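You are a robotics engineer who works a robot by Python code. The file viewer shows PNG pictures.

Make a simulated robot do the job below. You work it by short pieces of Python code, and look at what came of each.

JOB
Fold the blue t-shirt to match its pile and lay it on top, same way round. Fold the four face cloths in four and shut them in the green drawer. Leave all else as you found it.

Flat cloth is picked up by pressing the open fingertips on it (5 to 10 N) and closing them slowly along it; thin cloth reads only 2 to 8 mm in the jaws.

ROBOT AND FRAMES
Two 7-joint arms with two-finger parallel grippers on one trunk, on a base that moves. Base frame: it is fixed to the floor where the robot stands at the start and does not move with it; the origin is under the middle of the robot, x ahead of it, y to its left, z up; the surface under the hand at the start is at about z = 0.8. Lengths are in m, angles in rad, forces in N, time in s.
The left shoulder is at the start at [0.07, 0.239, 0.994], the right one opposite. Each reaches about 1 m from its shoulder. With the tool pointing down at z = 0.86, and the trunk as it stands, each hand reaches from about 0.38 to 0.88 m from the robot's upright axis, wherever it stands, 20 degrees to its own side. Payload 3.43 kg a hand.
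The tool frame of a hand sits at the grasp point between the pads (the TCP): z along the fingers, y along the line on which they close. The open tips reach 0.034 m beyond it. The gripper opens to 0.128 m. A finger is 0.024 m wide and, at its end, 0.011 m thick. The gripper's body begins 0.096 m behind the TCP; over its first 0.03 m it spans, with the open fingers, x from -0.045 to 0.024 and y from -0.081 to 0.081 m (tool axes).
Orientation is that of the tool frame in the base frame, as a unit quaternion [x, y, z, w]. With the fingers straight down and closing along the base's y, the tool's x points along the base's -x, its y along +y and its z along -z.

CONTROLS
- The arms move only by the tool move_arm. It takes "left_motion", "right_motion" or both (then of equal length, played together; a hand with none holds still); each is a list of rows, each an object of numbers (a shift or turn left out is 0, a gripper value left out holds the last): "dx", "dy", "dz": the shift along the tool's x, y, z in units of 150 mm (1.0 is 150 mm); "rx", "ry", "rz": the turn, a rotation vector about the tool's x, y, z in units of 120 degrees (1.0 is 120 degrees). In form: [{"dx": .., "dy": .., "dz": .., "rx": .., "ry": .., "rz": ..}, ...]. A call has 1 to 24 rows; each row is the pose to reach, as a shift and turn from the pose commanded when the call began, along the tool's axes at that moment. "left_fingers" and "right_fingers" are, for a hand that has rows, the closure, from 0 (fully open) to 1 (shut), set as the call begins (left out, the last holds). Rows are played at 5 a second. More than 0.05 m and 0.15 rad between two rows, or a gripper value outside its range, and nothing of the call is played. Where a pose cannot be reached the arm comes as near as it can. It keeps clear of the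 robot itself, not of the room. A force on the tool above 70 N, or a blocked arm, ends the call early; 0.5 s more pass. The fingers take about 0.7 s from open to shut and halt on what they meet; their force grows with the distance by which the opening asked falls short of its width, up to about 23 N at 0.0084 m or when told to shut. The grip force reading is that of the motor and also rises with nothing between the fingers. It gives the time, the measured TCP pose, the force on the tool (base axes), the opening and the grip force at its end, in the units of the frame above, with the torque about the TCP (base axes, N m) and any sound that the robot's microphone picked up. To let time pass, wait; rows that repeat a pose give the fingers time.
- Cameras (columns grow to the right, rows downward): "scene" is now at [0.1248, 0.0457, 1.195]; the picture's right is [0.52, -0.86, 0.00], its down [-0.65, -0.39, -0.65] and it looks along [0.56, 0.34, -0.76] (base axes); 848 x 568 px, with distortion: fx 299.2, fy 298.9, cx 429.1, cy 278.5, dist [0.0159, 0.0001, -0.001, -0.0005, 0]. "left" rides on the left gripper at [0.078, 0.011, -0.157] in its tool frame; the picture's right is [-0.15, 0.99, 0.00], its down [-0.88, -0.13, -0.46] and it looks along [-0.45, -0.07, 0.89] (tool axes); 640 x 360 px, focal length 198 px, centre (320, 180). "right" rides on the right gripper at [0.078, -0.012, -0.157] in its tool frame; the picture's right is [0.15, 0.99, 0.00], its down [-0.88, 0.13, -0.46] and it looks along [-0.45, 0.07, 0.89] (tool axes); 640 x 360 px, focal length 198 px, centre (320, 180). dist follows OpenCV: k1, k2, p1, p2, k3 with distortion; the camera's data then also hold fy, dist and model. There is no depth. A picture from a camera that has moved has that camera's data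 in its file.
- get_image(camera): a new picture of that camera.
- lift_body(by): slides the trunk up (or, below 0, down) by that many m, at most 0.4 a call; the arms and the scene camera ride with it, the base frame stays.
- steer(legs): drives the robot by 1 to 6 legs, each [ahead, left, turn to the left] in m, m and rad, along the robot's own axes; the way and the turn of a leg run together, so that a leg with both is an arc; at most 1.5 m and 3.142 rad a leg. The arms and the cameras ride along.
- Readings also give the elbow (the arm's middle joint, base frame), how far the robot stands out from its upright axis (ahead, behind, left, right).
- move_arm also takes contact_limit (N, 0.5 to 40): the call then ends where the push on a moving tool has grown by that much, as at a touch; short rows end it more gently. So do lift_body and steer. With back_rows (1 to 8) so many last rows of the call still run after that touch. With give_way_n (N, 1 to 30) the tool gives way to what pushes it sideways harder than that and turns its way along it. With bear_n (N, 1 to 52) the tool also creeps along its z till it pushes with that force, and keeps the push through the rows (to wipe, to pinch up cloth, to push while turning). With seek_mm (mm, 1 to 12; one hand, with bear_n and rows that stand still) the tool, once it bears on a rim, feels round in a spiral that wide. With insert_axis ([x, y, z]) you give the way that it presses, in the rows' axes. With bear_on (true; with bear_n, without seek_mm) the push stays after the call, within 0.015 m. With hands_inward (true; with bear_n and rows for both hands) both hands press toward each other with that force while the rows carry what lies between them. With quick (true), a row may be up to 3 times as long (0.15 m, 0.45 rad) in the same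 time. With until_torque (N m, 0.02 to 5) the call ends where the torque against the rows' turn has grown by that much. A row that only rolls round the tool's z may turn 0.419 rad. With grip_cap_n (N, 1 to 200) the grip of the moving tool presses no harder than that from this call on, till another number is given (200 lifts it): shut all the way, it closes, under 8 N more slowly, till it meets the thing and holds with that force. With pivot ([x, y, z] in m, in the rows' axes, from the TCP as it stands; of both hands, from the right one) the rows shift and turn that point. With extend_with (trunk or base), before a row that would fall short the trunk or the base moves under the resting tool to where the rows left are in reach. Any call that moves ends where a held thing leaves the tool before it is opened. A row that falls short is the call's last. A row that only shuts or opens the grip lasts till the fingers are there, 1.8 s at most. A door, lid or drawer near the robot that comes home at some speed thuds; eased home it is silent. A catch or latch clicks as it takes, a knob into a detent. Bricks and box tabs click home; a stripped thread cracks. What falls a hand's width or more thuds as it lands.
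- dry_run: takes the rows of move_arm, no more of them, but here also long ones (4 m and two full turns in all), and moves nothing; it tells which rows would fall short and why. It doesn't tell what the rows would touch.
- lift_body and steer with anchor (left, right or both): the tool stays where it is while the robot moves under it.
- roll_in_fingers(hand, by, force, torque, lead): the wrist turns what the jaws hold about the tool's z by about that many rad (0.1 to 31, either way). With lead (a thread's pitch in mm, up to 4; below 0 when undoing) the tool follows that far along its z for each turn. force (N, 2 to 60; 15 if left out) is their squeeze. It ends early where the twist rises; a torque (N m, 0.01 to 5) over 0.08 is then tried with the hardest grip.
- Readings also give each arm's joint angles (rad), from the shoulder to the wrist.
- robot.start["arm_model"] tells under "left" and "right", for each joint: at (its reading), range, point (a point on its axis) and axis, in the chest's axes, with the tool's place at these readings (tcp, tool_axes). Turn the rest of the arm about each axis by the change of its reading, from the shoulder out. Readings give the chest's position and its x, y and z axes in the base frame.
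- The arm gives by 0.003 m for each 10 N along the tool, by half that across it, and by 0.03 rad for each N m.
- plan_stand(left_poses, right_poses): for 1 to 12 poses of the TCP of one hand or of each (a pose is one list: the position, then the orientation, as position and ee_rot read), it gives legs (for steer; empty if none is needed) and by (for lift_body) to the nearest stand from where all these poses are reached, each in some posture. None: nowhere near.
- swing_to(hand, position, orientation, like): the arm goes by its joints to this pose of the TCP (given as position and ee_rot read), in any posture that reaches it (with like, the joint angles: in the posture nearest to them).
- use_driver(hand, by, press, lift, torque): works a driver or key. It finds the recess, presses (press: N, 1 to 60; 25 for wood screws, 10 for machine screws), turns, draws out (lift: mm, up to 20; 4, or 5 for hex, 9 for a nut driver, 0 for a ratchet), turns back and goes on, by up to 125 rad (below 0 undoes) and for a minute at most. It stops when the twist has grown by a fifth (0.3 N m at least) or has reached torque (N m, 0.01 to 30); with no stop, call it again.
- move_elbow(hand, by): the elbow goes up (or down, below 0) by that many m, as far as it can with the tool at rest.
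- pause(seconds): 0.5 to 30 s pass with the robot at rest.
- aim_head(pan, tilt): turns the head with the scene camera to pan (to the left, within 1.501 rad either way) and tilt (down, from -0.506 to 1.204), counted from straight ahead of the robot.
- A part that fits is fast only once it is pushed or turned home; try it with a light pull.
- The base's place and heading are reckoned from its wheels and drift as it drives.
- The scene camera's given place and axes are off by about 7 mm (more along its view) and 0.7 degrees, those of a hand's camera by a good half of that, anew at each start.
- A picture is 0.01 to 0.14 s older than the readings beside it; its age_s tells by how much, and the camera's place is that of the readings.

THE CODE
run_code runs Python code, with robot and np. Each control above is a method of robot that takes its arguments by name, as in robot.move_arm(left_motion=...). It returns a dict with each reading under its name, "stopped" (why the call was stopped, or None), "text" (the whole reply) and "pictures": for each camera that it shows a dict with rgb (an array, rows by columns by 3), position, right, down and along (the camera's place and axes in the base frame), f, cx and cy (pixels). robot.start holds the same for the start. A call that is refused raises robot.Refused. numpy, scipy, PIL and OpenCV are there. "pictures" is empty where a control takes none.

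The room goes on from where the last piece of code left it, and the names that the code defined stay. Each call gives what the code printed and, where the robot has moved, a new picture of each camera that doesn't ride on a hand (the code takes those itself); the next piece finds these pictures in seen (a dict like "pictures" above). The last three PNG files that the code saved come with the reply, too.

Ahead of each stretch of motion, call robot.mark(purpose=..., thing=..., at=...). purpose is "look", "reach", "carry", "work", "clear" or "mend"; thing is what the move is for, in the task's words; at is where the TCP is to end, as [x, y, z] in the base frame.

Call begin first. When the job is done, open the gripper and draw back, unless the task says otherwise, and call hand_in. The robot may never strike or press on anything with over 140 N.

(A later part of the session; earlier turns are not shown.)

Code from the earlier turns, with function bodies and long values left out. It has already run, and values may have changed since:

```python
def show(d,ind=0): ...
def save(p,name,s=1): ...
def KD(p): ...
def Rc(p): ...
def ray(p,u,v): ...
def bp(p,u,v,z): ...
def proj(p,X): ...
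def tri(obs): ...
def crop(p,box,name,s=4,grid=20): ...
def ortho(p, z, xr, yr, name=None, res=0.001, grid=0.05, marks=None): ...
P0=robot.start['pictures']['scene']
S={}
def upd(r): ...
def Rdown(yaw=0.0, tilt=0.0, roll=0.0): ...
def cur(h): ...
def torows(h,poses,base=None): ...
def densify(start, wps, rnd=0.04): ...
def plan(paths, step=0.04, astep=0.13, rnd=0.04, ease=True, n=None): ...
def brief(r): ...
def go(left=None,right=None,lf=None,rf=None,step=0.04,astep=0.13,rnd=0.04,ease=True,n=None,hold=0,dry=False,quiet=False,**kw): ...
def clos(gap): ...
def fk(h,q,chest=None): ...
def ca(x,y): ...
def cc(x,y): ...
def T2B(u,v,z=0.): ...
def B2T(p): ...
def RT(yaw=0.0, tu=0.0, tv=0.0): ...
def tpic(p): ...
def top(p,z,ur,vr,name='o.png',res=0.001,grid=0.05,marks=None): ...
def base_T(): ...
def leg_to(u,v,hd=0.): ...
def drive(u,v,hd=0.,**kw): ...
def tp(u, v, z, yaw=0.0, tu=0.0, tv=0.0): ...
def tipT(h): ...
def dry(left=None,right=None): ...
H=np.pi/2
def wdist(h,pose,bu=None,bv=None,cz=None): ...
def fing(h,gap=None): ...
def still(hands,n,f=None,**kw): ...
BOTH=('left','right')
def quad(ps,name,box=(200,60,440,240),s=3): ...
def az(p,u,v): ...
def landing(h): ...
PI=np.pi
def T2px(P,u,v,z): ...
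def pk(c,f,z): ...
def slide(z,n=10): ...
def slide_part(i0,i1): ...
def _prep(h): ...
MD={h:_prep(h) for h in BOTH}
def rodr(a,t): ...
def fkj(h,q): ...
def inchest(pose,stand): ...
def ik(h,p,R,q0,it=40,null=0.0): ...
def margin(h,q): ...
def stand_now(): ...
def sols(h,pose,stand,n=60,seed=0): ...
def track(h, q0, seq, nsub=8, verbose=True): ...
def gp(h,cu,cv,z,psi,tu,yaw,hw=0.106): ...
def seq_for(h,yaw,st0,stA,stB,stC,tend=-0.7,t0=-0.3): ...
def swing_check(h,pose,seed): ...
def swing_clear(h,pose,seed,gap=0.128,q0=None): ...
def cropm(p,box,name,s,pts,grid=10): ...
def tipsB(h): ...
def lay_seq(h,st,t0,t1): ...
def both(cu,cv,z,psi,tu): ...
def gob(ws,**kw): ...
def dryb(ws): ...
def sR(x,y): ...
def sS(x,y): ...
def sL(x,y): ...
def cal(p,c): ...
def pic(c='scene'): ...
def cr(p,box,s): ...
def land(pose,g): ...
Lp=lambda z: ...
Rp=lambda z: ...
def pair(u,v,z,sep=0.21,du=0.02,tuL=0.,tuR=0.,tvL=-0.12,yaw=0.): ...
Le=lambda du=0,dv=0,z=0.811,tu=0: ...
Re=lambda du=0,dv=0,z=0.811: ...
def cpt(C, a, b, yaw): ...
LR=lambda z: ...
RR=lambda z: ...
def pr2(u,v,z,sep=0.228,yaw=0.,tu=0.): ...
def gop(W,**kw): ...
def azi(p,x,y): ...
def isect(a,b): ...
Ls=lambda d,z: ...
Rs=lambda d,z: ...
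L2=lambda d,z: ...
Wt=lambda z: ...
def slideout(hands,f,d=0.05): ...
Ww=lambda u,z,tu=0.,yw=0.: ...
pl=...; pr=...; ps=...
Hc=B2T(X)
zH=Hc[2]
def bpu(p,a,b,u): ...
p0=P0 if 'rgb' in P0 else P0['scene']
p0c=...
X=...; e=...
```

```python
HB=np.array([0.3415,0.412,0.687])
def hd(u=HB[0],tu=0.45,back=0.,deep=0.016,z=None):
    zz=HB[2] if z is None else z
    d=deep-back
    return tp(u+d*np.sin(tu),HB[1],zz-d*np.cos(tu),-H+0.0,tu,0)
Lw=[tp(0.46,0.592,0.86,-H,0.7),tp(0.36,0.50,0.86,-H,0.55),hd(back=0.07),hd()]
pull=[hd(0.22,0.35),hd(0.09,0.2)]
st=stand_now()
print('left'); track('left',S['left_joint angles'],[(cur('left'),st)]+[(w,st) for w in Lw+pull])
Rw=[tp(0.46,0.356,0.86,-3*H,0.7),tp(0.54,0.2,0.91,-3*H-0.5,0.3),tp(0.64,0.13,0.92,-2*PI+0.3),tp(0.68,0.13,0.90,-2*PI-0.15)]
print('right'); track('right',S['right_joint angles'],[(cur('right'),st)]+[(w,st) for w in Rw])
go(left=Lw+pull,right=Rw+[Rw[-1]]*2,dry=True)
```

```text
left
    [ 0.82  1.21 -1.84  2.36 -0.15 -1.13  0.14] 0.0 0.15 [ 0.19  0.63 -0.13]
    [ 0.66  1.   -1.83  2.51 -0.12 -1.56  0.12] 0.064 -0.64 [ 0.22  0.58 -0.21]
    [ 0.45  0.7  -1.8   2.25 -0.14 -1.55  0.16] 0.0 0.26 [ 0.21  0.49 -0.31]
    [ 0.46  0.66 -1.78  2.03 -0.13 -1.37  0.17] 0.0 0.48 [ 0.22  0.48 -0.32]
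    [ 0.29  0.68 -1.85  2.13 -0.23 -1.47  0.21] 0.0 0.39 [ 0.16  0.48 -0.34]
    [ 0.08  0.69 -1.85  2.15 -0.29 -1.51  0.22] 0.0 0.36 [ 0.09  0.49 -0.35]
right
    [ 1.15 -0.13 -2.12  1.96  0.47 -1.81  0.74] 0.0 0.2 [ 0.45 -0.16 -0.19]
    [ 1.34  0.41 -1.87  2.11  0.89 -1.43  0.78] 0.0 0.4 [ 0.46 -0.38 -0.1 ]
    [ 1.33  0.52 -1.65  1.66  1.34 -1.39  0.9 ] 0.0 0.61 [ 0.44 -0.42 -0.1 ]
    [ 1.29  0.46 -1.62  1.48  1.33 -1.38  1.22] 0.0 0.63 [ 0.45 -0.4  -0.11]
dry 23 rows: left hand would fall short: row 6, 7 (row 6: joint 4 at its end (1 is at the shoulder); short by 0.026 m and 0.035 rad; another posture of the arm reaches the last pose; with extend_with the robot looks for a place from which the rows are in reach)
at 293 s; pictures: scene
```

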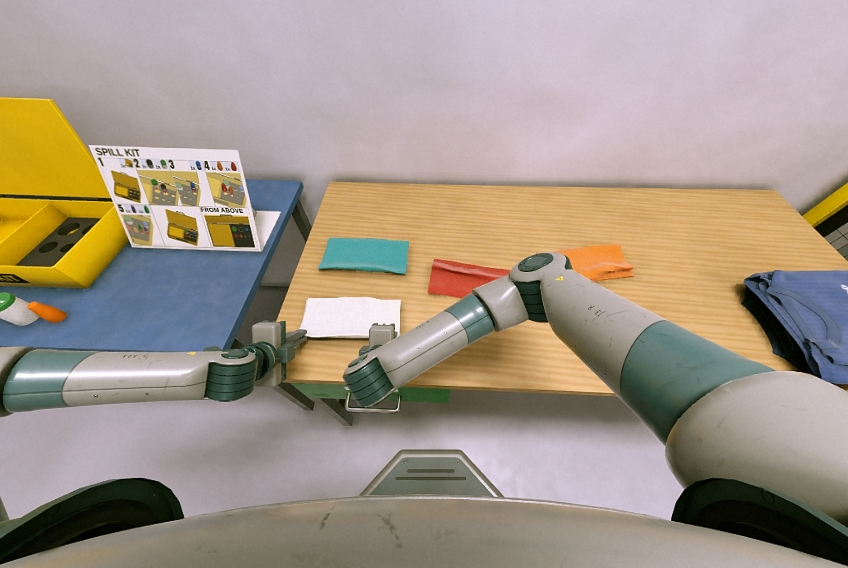

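```python
Lw=[tp(0.36,0.57,0.832,-H,0.75),tp(0.31,0.47,0.77,-H,0.55),hd(back=0.055)]
Rw=[tp(0.52,0.22,0.90,-3*H-0.45,0.35),tp(0.62,0.14,0.92,-3*H-1.05,0.1),tp(0.68,0.13,0.90,-2*PI-0.15)]
r=go(left=[tp(0.468,0.592,0.853,-H,0.7)]+Lw,right=[tp(0.468,0.356,0.853,-3*H,0.7)]+Rw,dry=True)
if 'every row' in r['text']:
    robot.mark(purpose='clear',thing='white face cloth',at=list(map(float,tp(0.468,0.592,0.853,-H,0.7)[0])))
    slideout(BOTH,clos(0.026),0.042)
    robot.mark(purpose='reach',thing='green drawer',at=list(map(float,hd()[0])))
    go(left=Lw,right=Rw,lf=clos(0.034),rf=clos(0.056),step=0.04,astep=0.14,rnd=0.025)
    ps=pic('scene'); pl=pic('left'); pr=pic('right')
    save(pl,'l.png',2); top(pr,0.806,(0.55,0.85),(-0.06,0.32),'r.png',0.0004,0.02,marks=landing('right')); crop(ps,(250,220,560,480),'s.png',4,20)
```

```text
dry 17 rows: every row is in reach
t=294.6 | l [0.5035 0.5457 0.8795] F[ 0.9 -1.6 -1.7] gap 0.0255 gf 0.0 | r [0.48   0.3104 0.8797] F[-0.3  0.6 -2. ] gap 0.0255 gf 0.1 
   > left joints allow a turn about the tool's z of: [3.491, -5.061]
   > right joints allow a turn about the tool's z of: [3.665, -4.189]
t=298.7 | l [0.349  0.3794 0.7531] F[-0.1 -1.  -1. ] gap 0.0345 gf 0.1 | r [0.6895 0.0611 0.935 ] F[-0.5  0.4  0.1] gap 0.0555 gf 0.0 
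   > left joints allow a turn about the tool's z of: [3.84, -4.538]
   > right joints allow a turn about the tool's z of: [2.094, -4.189]
at 299 s; pictures: scene, l.png, r.png, s.png
```

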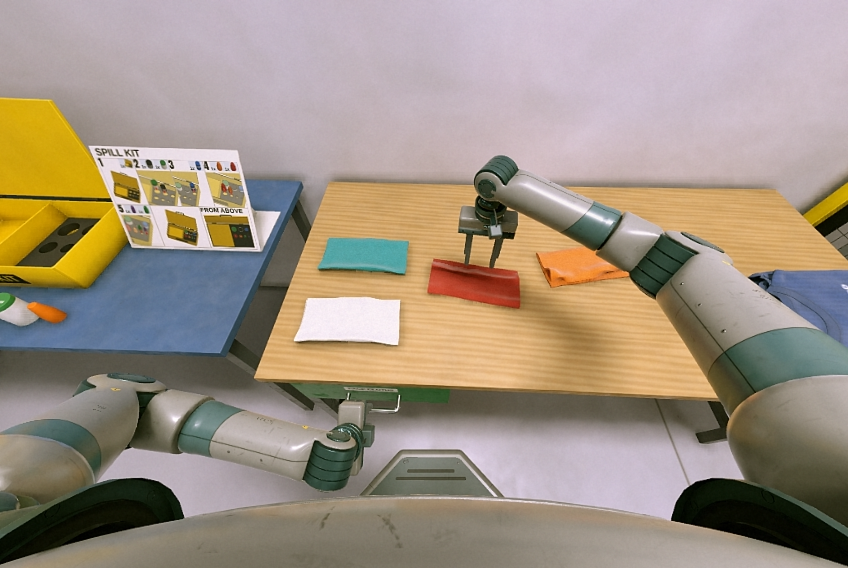

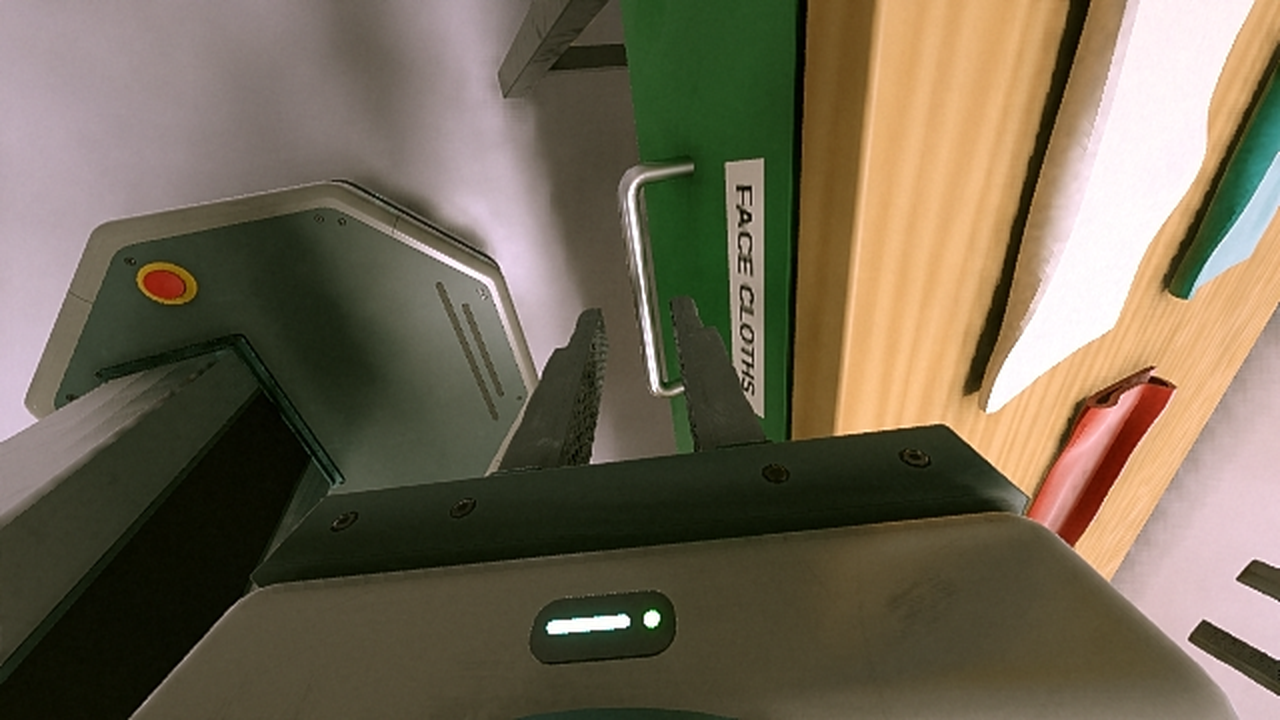

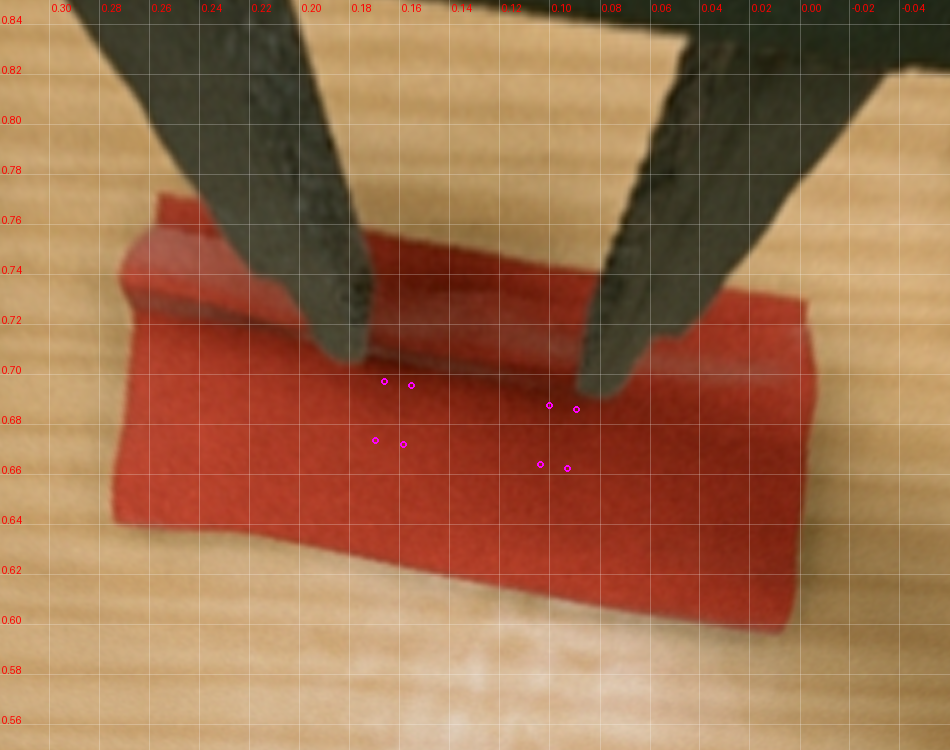

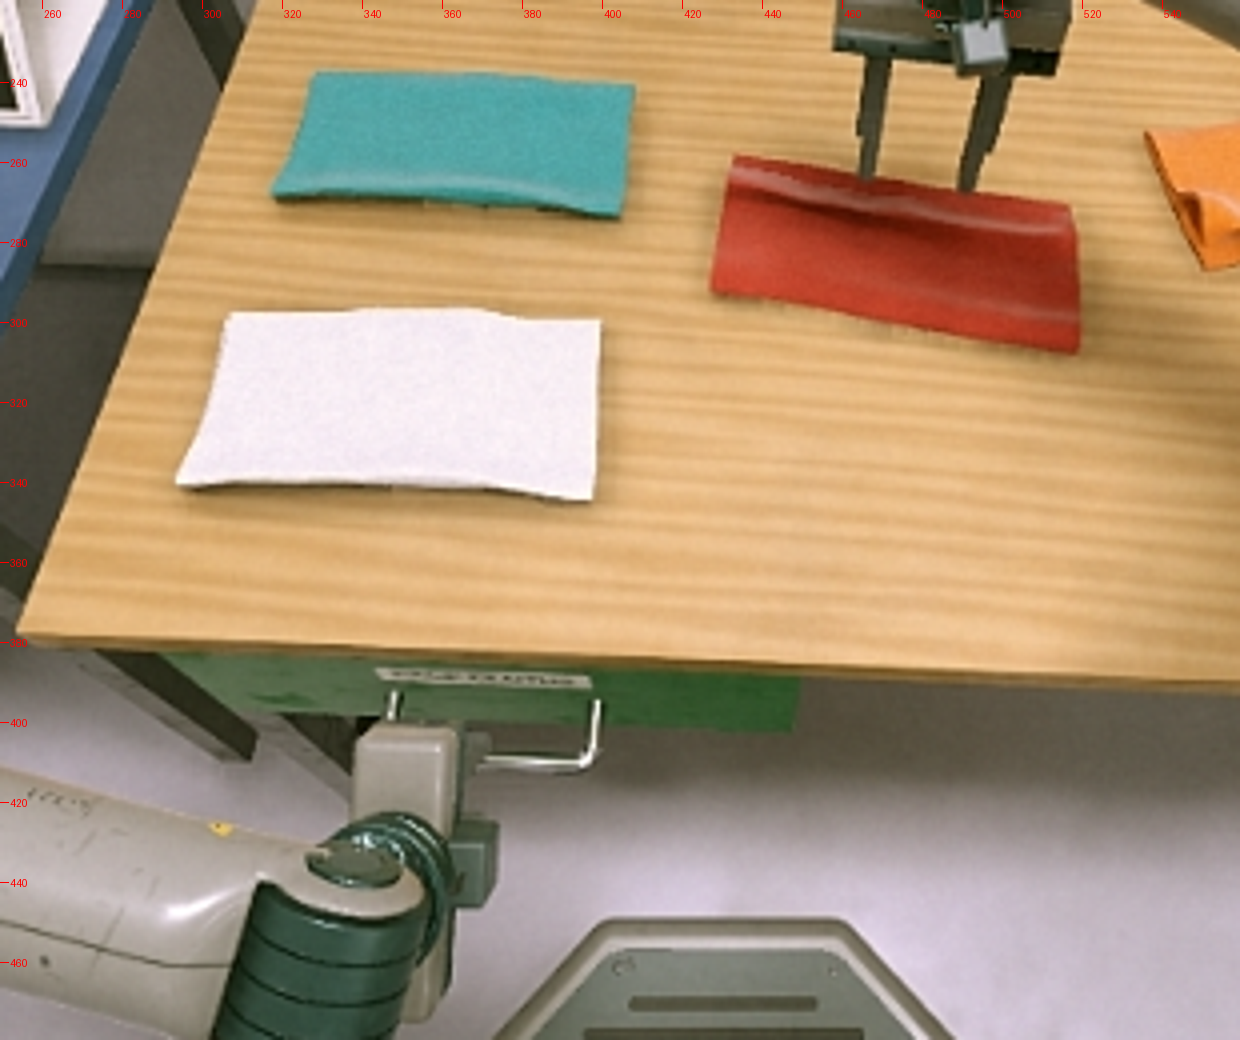

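```python
A,e1=tri([(pl,312.5,88),(ps,346.3,408.3)]); B,e2=tri([(pl,328,196.5),(ps,397.3,410.3)])
print(np.round(B2T(A),4),e1,np.round(B2T(B),4),e2)
print(proj(pl,[T2B(HB[0],v,HB[2]) for v in(0.482,0.412,0.342)]))
```

```text
[0.3445 0.4806 0.6831] [0.001, 0.001] [0.3434 0.342  0.6825] [0.0011, 0.0011]
[[310.5112  87.5412]
 [320.1438 150.4086]
 [327.5446 198.7094]]
at 299 s; pictures: none, as the robot has not moved
```

```python
HB=np.array([0.3438,0.411,0.683])
go(left=[hd(deep=0.018)],step=0.025)
still(['left'],2,f=1.0,grip_cap_n=200)
robot.mark(purpose='work',thing='green drawer',at=list(map(float,hd(0.10,0.3,deep=0.018)[0])))
go(left=[hd(HB[0]-0.02,deep=0.018)],n=3,contact_limit=25)
print(tipT('left'))
pl=pic('left'); save(pl,'l.png',1.5)
```

```text
t=300.1 | l [0.3737 0.376  0.6976] F[-0.3 -0.6  0.4] gap 0.0345 gf 0.1 | r [0.6888 0.0612 0.9351] F[-0.4  0.5 -0.2] gap 0.0555 gf 0.0 
   > left joints allow a turn about the tool's z of: [3.84, -4.538]
t=300.9 | l [0.3759 0.376  0.699 ] F[ 4.4 -0.6  2.5] gap 0.0117 gf 22.5 | r [0.6888 0.061  0.9348] F[-0.6  0.3 -0.2] gap 0.0555 gf 0.1 
   > left joints allow a turn about the tool's z of: [3.84, -4.538]
t=302.3 | l [0.3559 0.3783 0.699 ] F[ 4.4  3.3 10. ] gap 0.0117 gf 23.2 | r [0.6885 0.0614 0.9351] F[-0.6  0.  -0.3] gap 0.0555 gf 0.0 
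   > left joints allow a turn about the tool's z of: [3.84, -4.538]
[0.3314 0.412  0.6685]
at 302 s; pictures: scene, l.png
```

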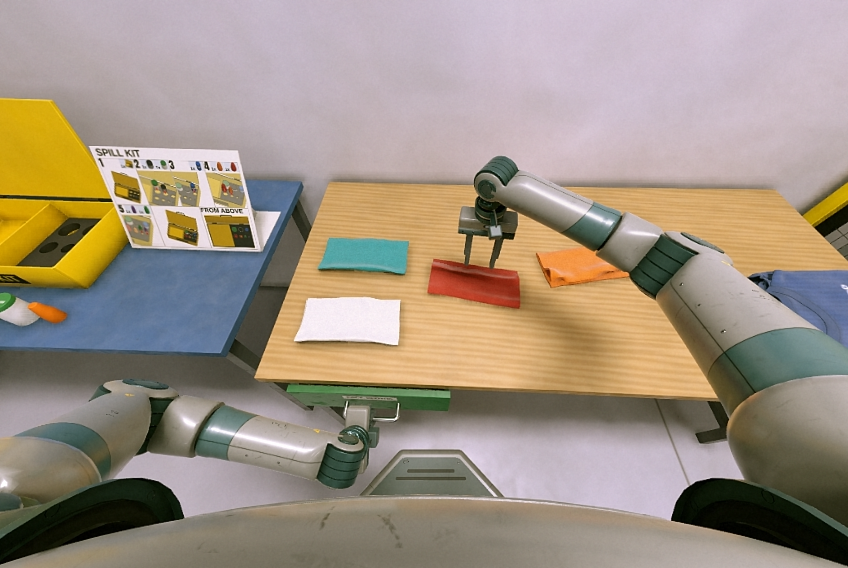

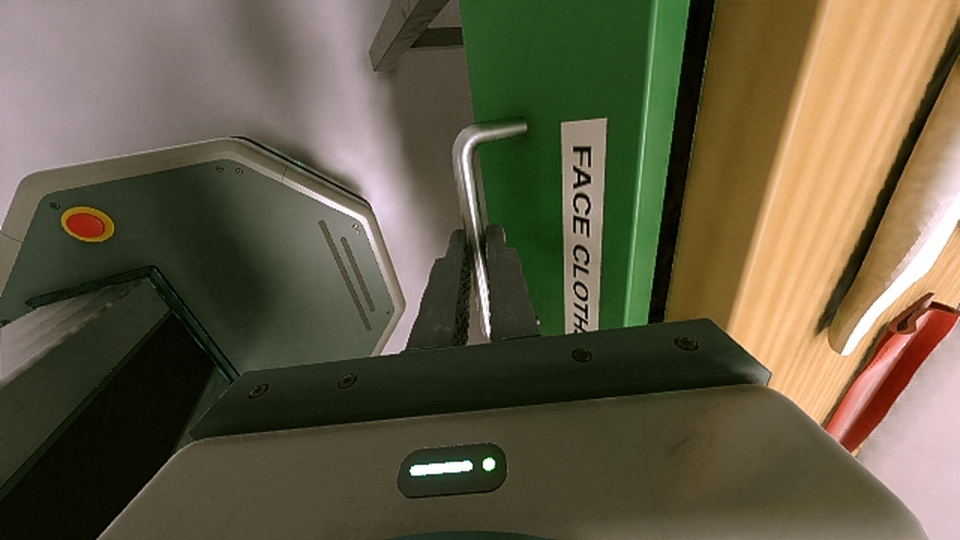

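```python
p,R=cur('left'); dv=T2B(-0.20,0.0035,0.001)-T2B(0,0,0)
r=go(left=[(p+dv,R)],dry=True)
if 'every row' in r['text']:
    go(left=[(p+dv,R)],step=0.025,give_way_n=8)
    print(tipT('left'))
    ps=pic('scene'); pl=pic('left'); save(pl,'l.png',2); crop(ps,(240,340,520,520),'s.png',5,20)
```

```text
dry 7 rows: every row is in reach
t=304.9 | l [0.1574 0.4009 0.699 ] F[  3.6  -5.1 -11.8] gap 0.0117 gf 23.2 | r [0.6891 0.0611 0.9351] F[-0.5  0.7 -0.5] gap 0.0555 gf 0.0 
   > left joints allow a turn about the tool's z of: [3.665, -2.094]
[0.1313 0.4145 0.6684]
at 305 s; pictures: scene, l.png, s.png
```

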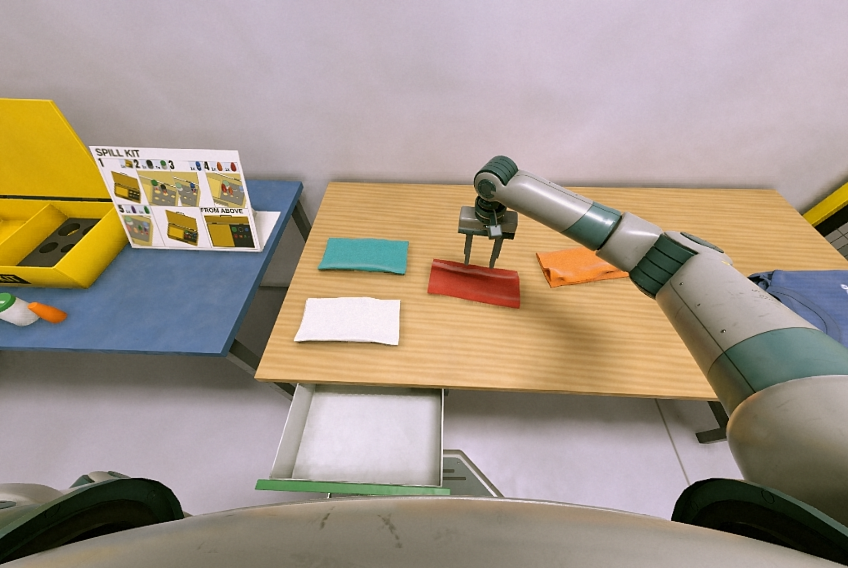

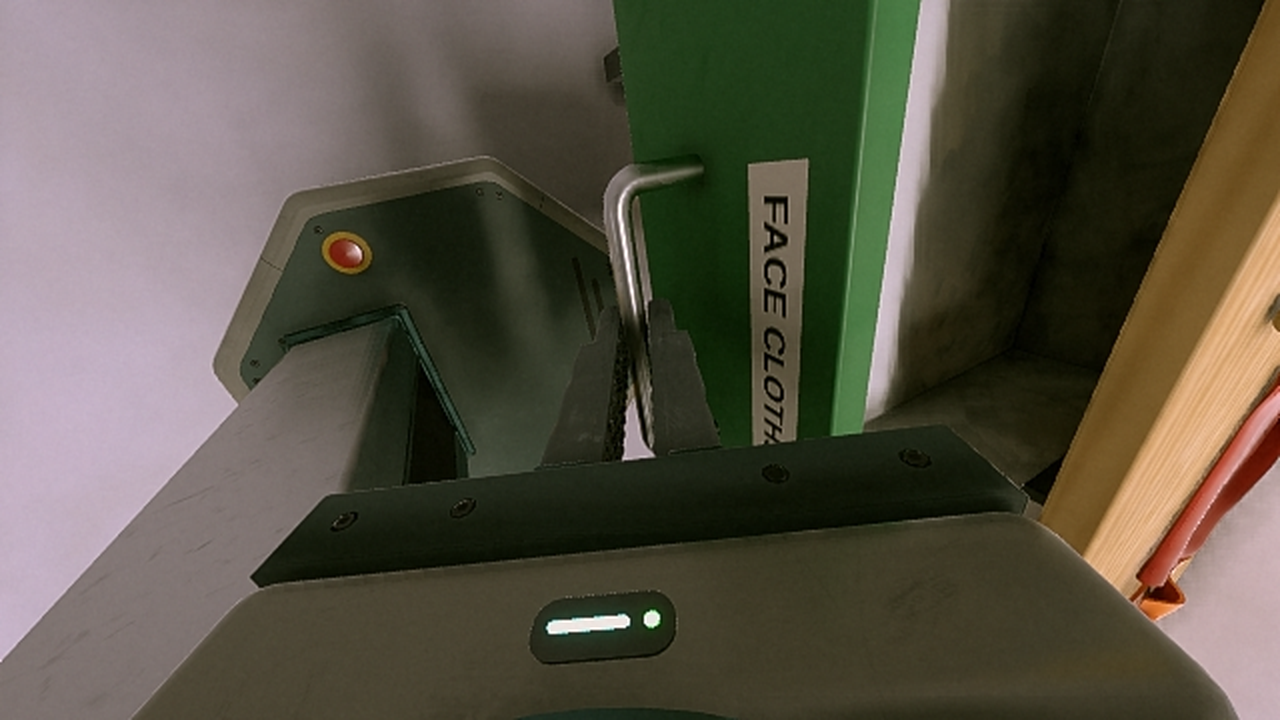

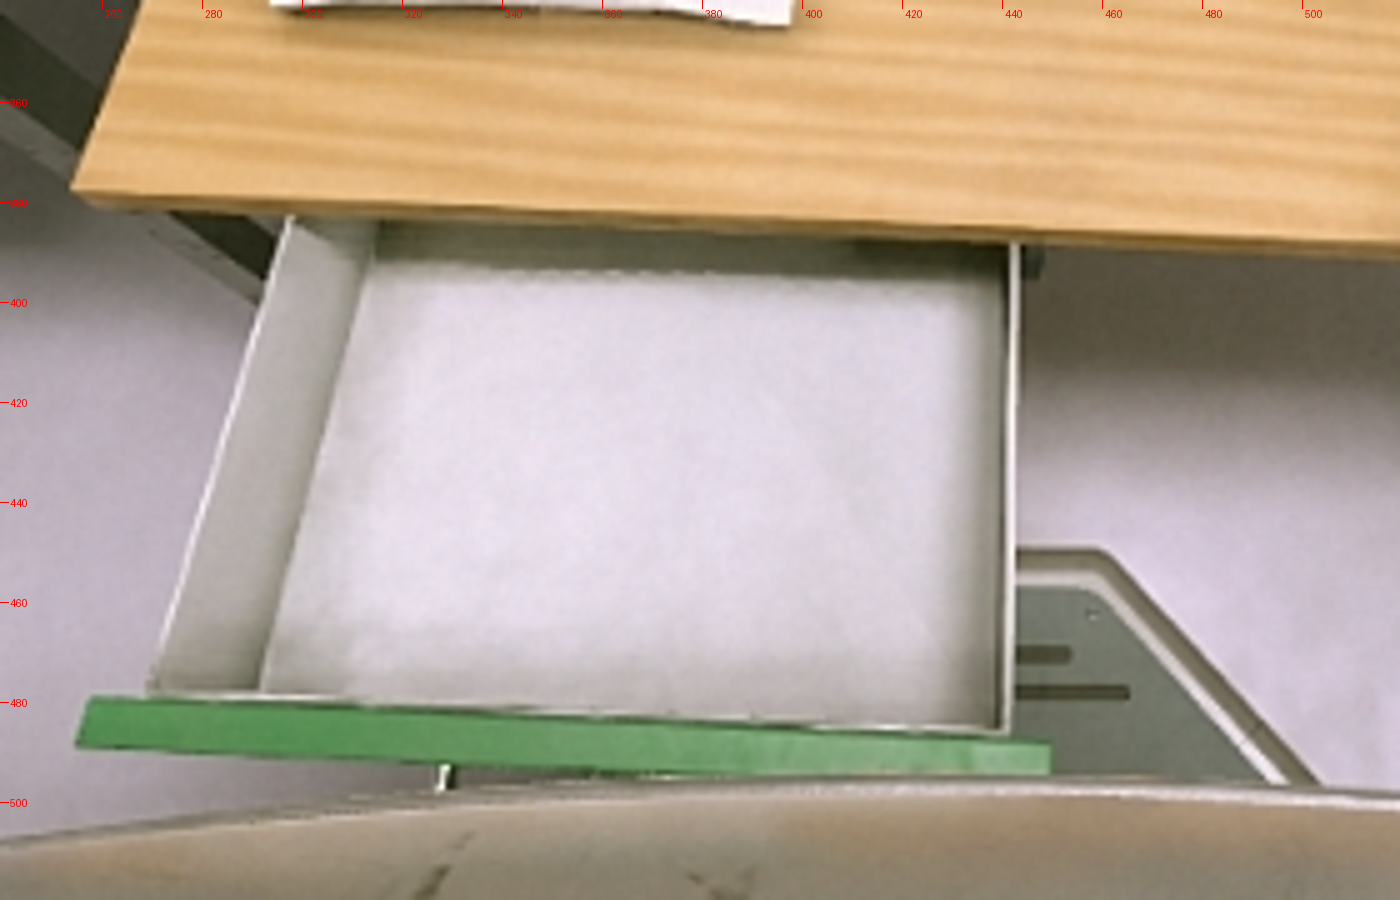

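```python
for z in(0.765,0.755): print(z,'panel',[np.round(B2T(bp(ps,a,b,z))[:2],3) for a,b in[(254.5,489),(257.5,479),(449.5,488)]])
for z in(0.755,0.745,0.735): print(z,'wall tops',[np.round(B2T(bp(ps,a,b,z))[:2],3) for a,b in[(270,477),(298,383),(440,485),(441.5,388)]])
for z in(0.655,0.645,0.635): print(z,'floor',[np.round(B2T(bp(ps,a,b,z))[:2],3) for a,b in[(291.5,477),(315,385),(438,484),(440,389)]])
print(S['left_joint angles'],S['left_elbow'])
```

```text
0.765 panel [array([0.162, 0.621]), array([0.179, 0.621]), array([0.173, 0.207])]
0.755 panel [array([0.162, 0.626]), array([0.179, 0.626]), array([0.173, 0.206])]
0.755 wall tops [array([0.184, 0.6  ]), array([0.387, 0.598]), array([0.178, 0.227]), array([0.384, 0.225])]
0.745 wall tops [array([0.184, 0.605]), array([0.39 , 0.602]), array([0.178, 0.227]), array([0.387, 0.224])]
0.735 wall tops [array([0.184, 0.609]), array([0.393, 0.607]), array([0.179, 0.226]), array([0.39 , 0.224])]
0.655 floor [array([0.188, 0.592]), array([0.411, 0.591]), array([0.182, 0.229]), array([0.409, 0.226])]
0.645 floor [array([0.188, 0.596]), array([0.414, 0.595]), array([0.182, 0.229]), array([0.412, 0.226])]
0.635 floor [array([0.188, 0.599]), array([0.417, 0.599]), array([0.183, 0.229]), array([0.415, 0.225])]
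[0.145, 0.649, -2.007, 2.068, -0.548, -1.573, 0.368] [0.195, 0.707, 0.996]
at 305 s; pictures: none, as the robot has not moved
```

```python
ZF=0.643
Lw=[tp(0.11,0.412,0.715,-H,0.45),tp(0.115,0.38,0.795,-H,0.45),tp(0.30,0.34,0.825,-H+0.4,0.4),tp(0.44,0.40,0.875,-0.5,0.12),tp(0.548,0.475,0.88,0)]
st=stand_now()
w,q=track('left',S['left_joint angles'],[(cur('left'),st)]+[(w,st) for w in Lw])
def layL(z0=ZF,u=0.277,ve=0.252):
    return [tp(0.44,0.33,0.945,0),tp(u+0.015,0.275,0.94,0),tp(u,ve-0.004,z0+0.14,0),tp(u,ve+0.015,z0+0.10,0,0,-0.1),tp(u,ve+0.07,z0+0.055,0,0,-0.4),tp(u,ve+0.118,z0+0.024,0,0,-0.65)]
LL=[tp(0.548,0.475,0.805,0),tp(0.548,0.475,0.94,0)]+layL()
print('left lay'); track('left',q,[(Lw[-1],st)]+[(w,st) for w in LL])
Y2=-2*PI
def layR(z0=ZF,u=0.277,ve=0.573):
    return [tp(0.45,0.36,0.945,Y2,0,0.15),tp(u+0.015,0.47,0.935,Y2,0,0.3),tp(u,ve+0.004,z0+0.14,Y2,0,0.35),tp(u,ve-0.015,z0+0.10,Y2,0,0.4),tp(u,ve-0.07,z0+0.055,Y2,0,0.55),tp(u,ve-0.118,z0+0.024,Y2,0,0.65)]
RL=[tp(0.68,0.135,0.805,Y2-0.15),tp(0.68,0.135,0.94,Y2-0.15)]+layR()
print('right lay'); track('right',S['right_joint angles'],[(cur('right'),st)]+[(w,st) for w in RL])
go(left=Lw,dry=True); go(left=Lw+LL,dry=True)
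print(MD['right'][5])
```

```text
[-0.12  0.71 -1.74  2.19 -0.68 -1.56  0.14] 0.0 0.32 [ 0.02  0.49 -0.34]
    [-0.45  0.64 -1.4   2.4  -0.79 -1.59 -0.25] 0.0 0.11 [-0.09  0.47 -0.33]
    [-0.46  0.12 -0.7   2.45 -0.43 -1.67 -0.67] 0.0 0.06 [-0.1   0.27 -0.39]
    [ 0.01 -0.4   0.01  2.29 -0.5  -2.01 -0.87] 0.114 -1.14 [ 0.1   0.07 -0.39]
    [ 0.42 -0.4   0.4   1.93 -0.65 -2.01 -0.62] 0.123 -1.23 [ 0.26  0.08 -0.35]
left lay
    [ 0.27 -0.26  0.21  1.8  -0.33 -2.   -0.31] 0.0 0.0 [ 0.21  0.14 -0.39]
    [ 0.56 -0.4   0.49  2.02 -0.89 -2.01 -0.82] 0.292 -2.92 [ 0.3   0.08 -0.32]
    [ 0.19 -0.4  -0.07  2.28 -1.   -2.01 -0.61] 0.555 -5.55 [ 0.18  0.07 -0.38]
    [-0.32 -0.4  -0.54  2.5  -0.99 -2.01 -0.37] 0.412 -4.12 [-0.03  0.06 -0.38]
    [-0.4  -0.27 -0.57  2.16 -0.46 -1.92  0.28] 0.0 0.09 [-0.06  0.11 -0.39]
    [-0.38 -0.13 -0.52  2.14 -0.2  -1.81  0.36] 0.0 0.2 [-0.06  0.17 -0.4 ]
    [-0.4   0.16 -0.33  2.08  0.39 -1.52  0.35] 0.0 0.43 [-0.07  0.29 -0.4 ]
    [-0.42  0.29 -0.18  1.88  0.85 -1.31  0.09] 0.0 0.63 [-0.07  0.36 -0.39]
right lay
    [ 1.02  0.39 -1.39  1.31  1.09 -1.41  1.09] 0.0 0.6 [ 0.42 -0.37 -0.21]
    [ 1.25  0.46 -1.45  1.52  1.29 -1.53  1.22] 0.0 0.47 [ 0.45 -0.4  -0.12]
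    [ 1.22  0.15 -1.61  1.97  1.18 -1.48  1.85] 0.0 0.53 [ 0.47 -0.27 -0.15]
    [ 1.08 -0.14 -1.72  2.07  0.93 -1.5   2.22] 0.0 0.26 [ 0.44 -0.15 -0.2 ]
    [ 0.66 -0.26 -1.71  1.55  0.6  -1.33  1.86] 0.0 0.15 [ 0.31 -0.1  -0.32]
    [ 0.51 -0.17 -1.63  1.54  0.47 -1.26  1.72] 0.0 0.24 [ 0.27 -0.14 -0.36]
    [ 0.44  0.05 -1.63  1.62  0.39 -1.    1.67] 0.0 0.45 [ 0.25 -0.23 -0.39]
    [ 0.41  0.19 -1.64  1.63  0.37 -0.78  1.62] 0.0 0.59 [ 0.23 -0.29 -0.39]
dry 19 rows: every row is in reach
dry 40 rows: every row is in reach
[[-1.1519  2.9671]
 [-0.4014  2.5656]
 [-2.5656  2.5656]
 [ 0.0349  2.5133]
 [-2.8623  2.8623]
 [-2.0071  2.0071]
 [-3.002   3.002 ]]
at 305 s; pictures: scene
```

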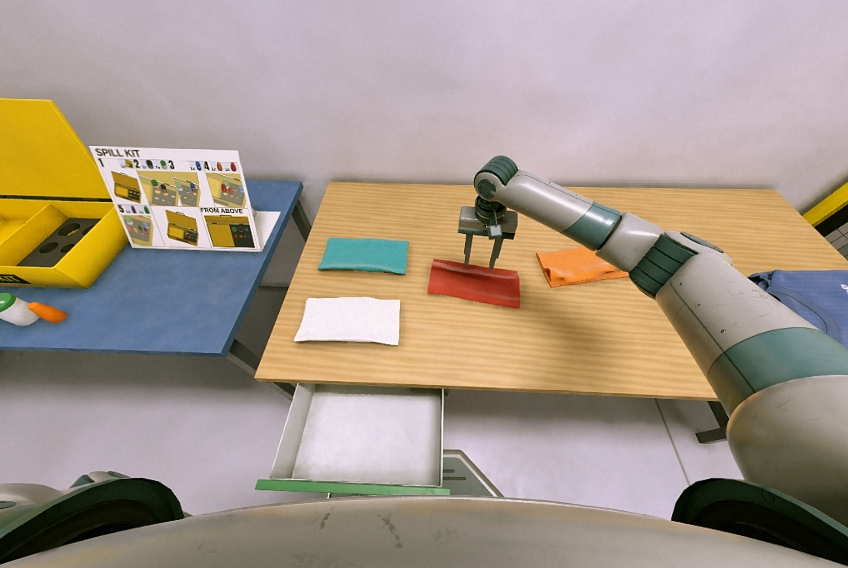

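```python
robot.mark(purpose='clear',thing='green drawer',at=list(map(float,Lw[0][0])))
slideout(['left'],clos(0.034),0.05)
robot.mark(purpose='reach',thing='white face cloth',at=list(map(float,tp(0.548,0.475,0.808,0)[0])))
Lw2=[tp(0.12,0.39,0.79,-H,0.35),tp(0.29,0.36,0.815,-H+0.35,0.15),tp(0.42,0.41,0.87,-0.6,0.0),tp(0.548,0.475,0.88,0)]
r=go(left=Lw2,dry=True,rnd=0.02)
if 'every row' in r['text']:
    go(left=Lw2,lf=clos(0.056),rnd=0.02,astep=0.14)
    print(S['left_joint angles'],S['left_elbow'])
    ps=pic('scene'); pl=pic('left')
    top(pl,0.806,(0.42,0.68),(0.28,0.66),'l.png',0.0004,0.02,marks=landing('left'))
```

```text
t=307.8 | l [0.1341 0.4049 0.7473] F[-0.8 -0.8 -0.7] gap 0.0339 gf 0.2 | r [0.6891 0.0612 0.9348] F[-0.5  0.6 -0.4] gap 0.0555 gf 0.1 
   > left joints allow a turn about the tool's z of: [3.316, -2.094]
dry 17 rows: every row is in reach
t=311.8 | l [0.5915 0.4196 0.9157] F[-0.5  0.3 -0.7] gap 0.0558 gf 0.1 | r [0.6889 0.0614 0.9351] F[-0.1  0.4  0. ] gap 0.0555 gf 0.0 
   > left joints allow a turn about the tool's z of: [4.189, -2.094]
[0.754, 0.684, -1.009, 1.946, 0.988, -1.747, 1.002] [0.409, 0.706, 1.11]
at 312 s; pictures: scene, l.png
```

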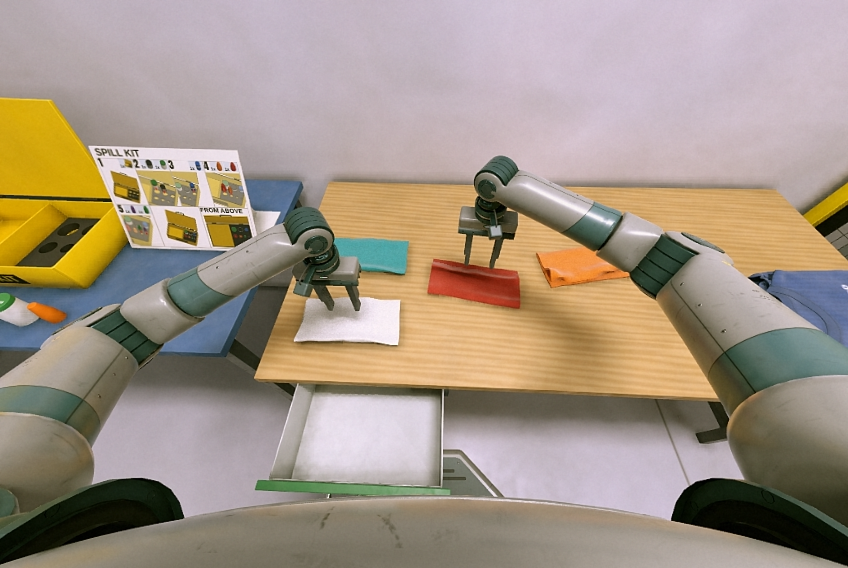

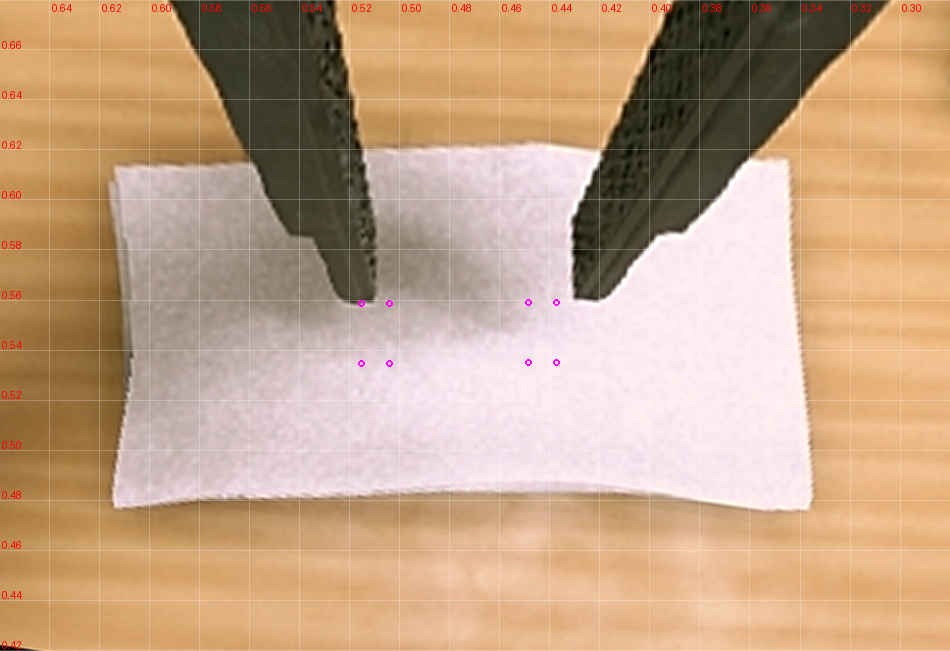

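```python
go(left=[tp(0.551,0.4755,0.81,0.01)],step=0.03)
still(['left'],3,bear_n=8)
still(['left'],6,f=1.0,bear_n=8,grip_cap_n=7)
print(tipT('left'))
ps=pic('scene'); pl=pic('left')
crop(pl,(170,60,470,230),'l.png',4,20); crop(ps,(280,270,420,360),'s.png',8,10)
```

```text
t=313.2 | l [0.5958 0.4179 0.8443] F[-0.7 -0.6  1.3] gap 0.0558 gf 0.1 | r [0.6889 0.0612 0.9351] F[-0.3  0.1  0. ] gap 0.0555 gf 0.1 
   > left joints allow a turn about the tool's z of: [4.189, -2.618]
t=314.0 | l [0.5957 0.4181 0.8425] F[-0.8 -0.9  4. ] gap 0.0558 gf 0.0 | r [0.6889 0.0611 0.9351] F[0.  0.4 0.1] gap 0.0555 gf 0.0 
   > left joints allow a turn about the tool's z of: [4.189, -2.618]
t=317.5 | l [0.5962 0.4174 0.8416] F[-0.4  0.4  8.4] gap 0.0225 gf 3.1 | r [0.6888 0.061  0.9352] F[0.  0.2 0.1] gap 0.0555 gf 0.1 
   > left joints allow a turn about the tool's z of: [4.189, -2.618]
[0.5517 0.4749 0.8076]
at 318 s; pictures: scene, l.png, s.png
```

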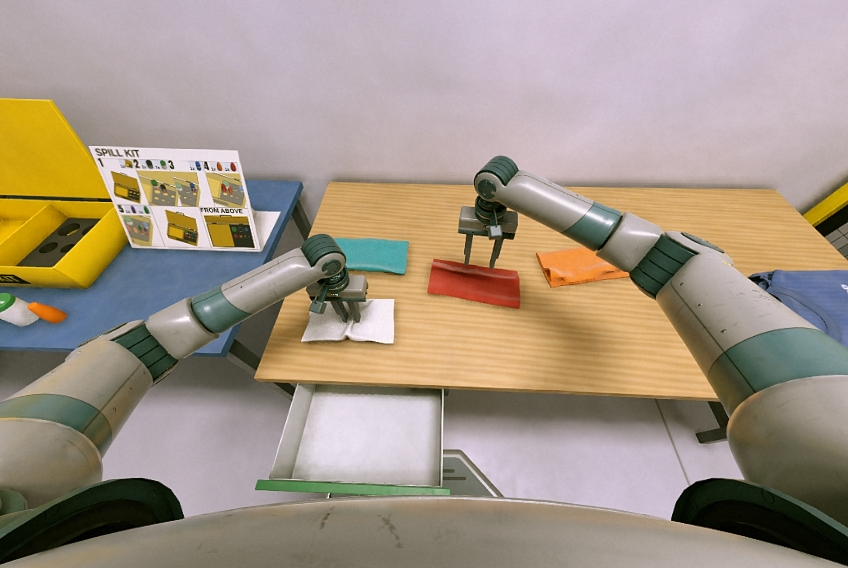

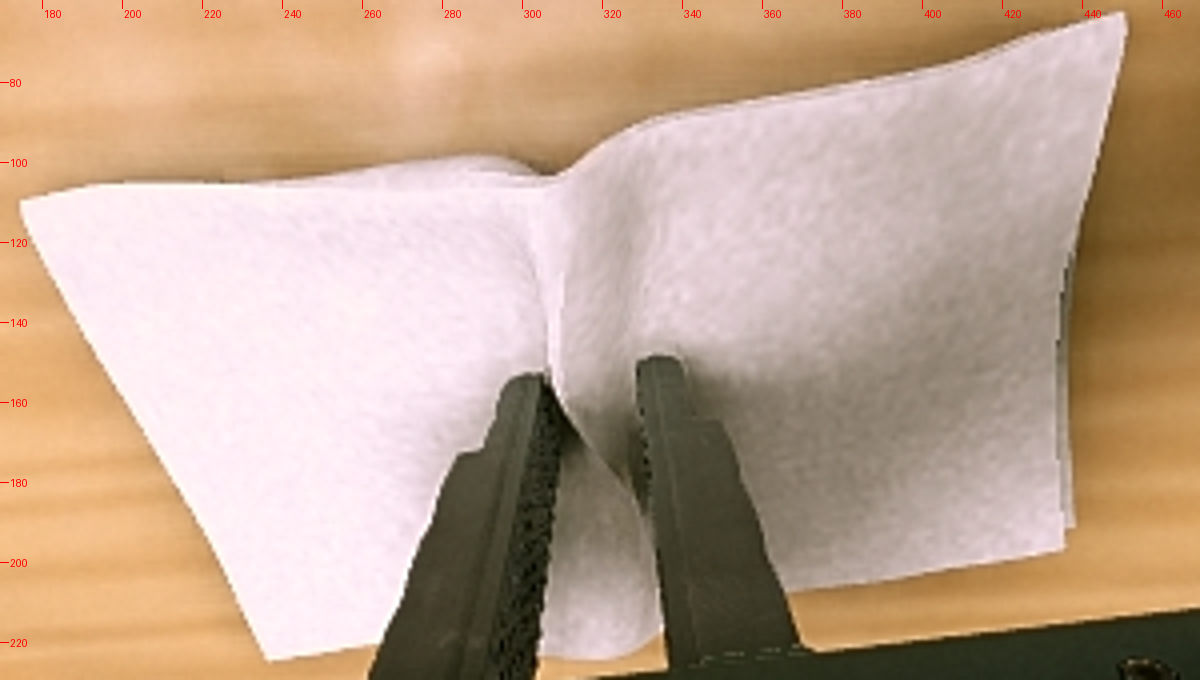

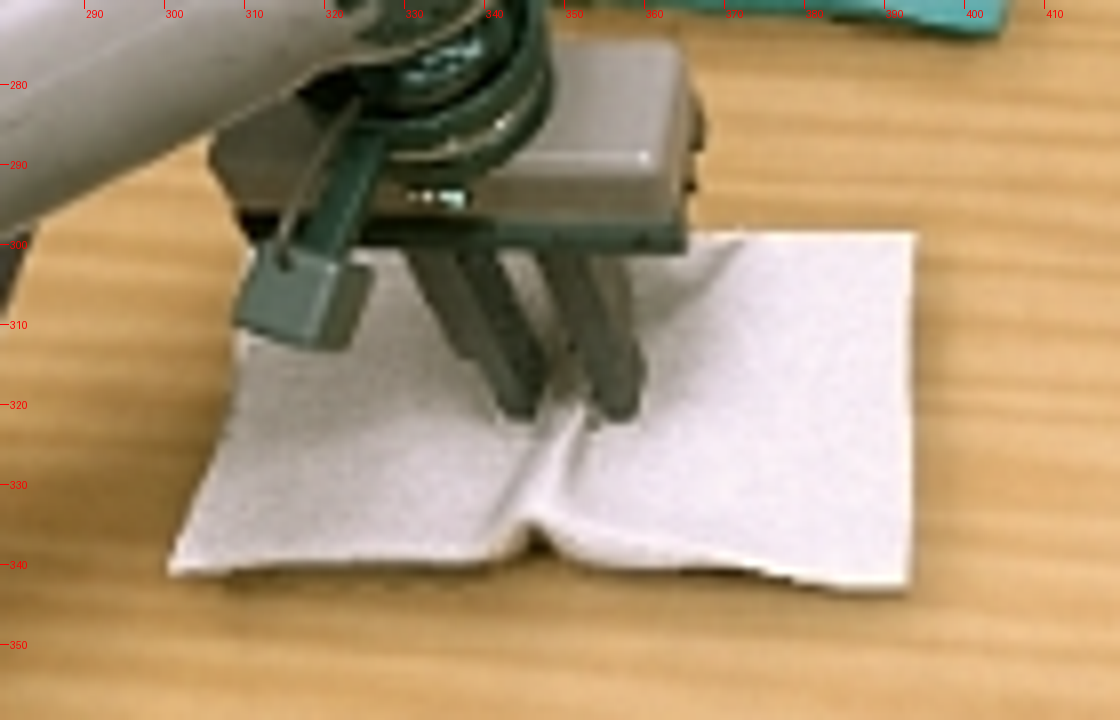

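```python
print(S['left_finger_gap'])
still(['left'],4,f=1.0,bear_n=8,grip_cap_n=20)
pl=pic('left'); crop(pl,(170,60,470,230),'l0.png',4,20)
if S['left_finger_gap']<0.016:
    robot.mark(purpose='work',thing='white face cloth',at=list(map(float,tp(0.53,0.45,0.945,0)[0])))
    go(left=[tp(0.551,0.4755,0.90,0),tp(0.535,0.455,0.945,0)],lf=1,grip_cap_n=200,step=0.03)
    ps=pic('scene'); pl=pic('left')
    crop(pl,(200,40,440,230),'l.png',4,20); crop(ps,(270,230,420,360),'s.png',7,10)
```

```text
0.0225
t=318.6 | l [0.5963 0.4177 0.8418] F[-1.5  0.8  8.6] gap 0.0090 gf 15.1 | r [0.6887 0.0612 0.9352] F[-0.4  0.3  0.2] gap 0.0555 gf 0.1 
   > left joints allow a turn about the tool's z of: [4.189, -2.618]
t=320.3 | l [0.5772 0.3996 0.9753] F[-0.1  0.  -0.7] gap 0.0084 gf 14.3 | r [0.6892 0.0614 0.9349] F[-0.7 -0.1 -0.8] gap 0.0555 gf 0.0 
   > left joints allow a turn about the tool's z of: [4.189, -1.92]
at 321 s; pictures: scene, l0.png, l.png, s.png
```

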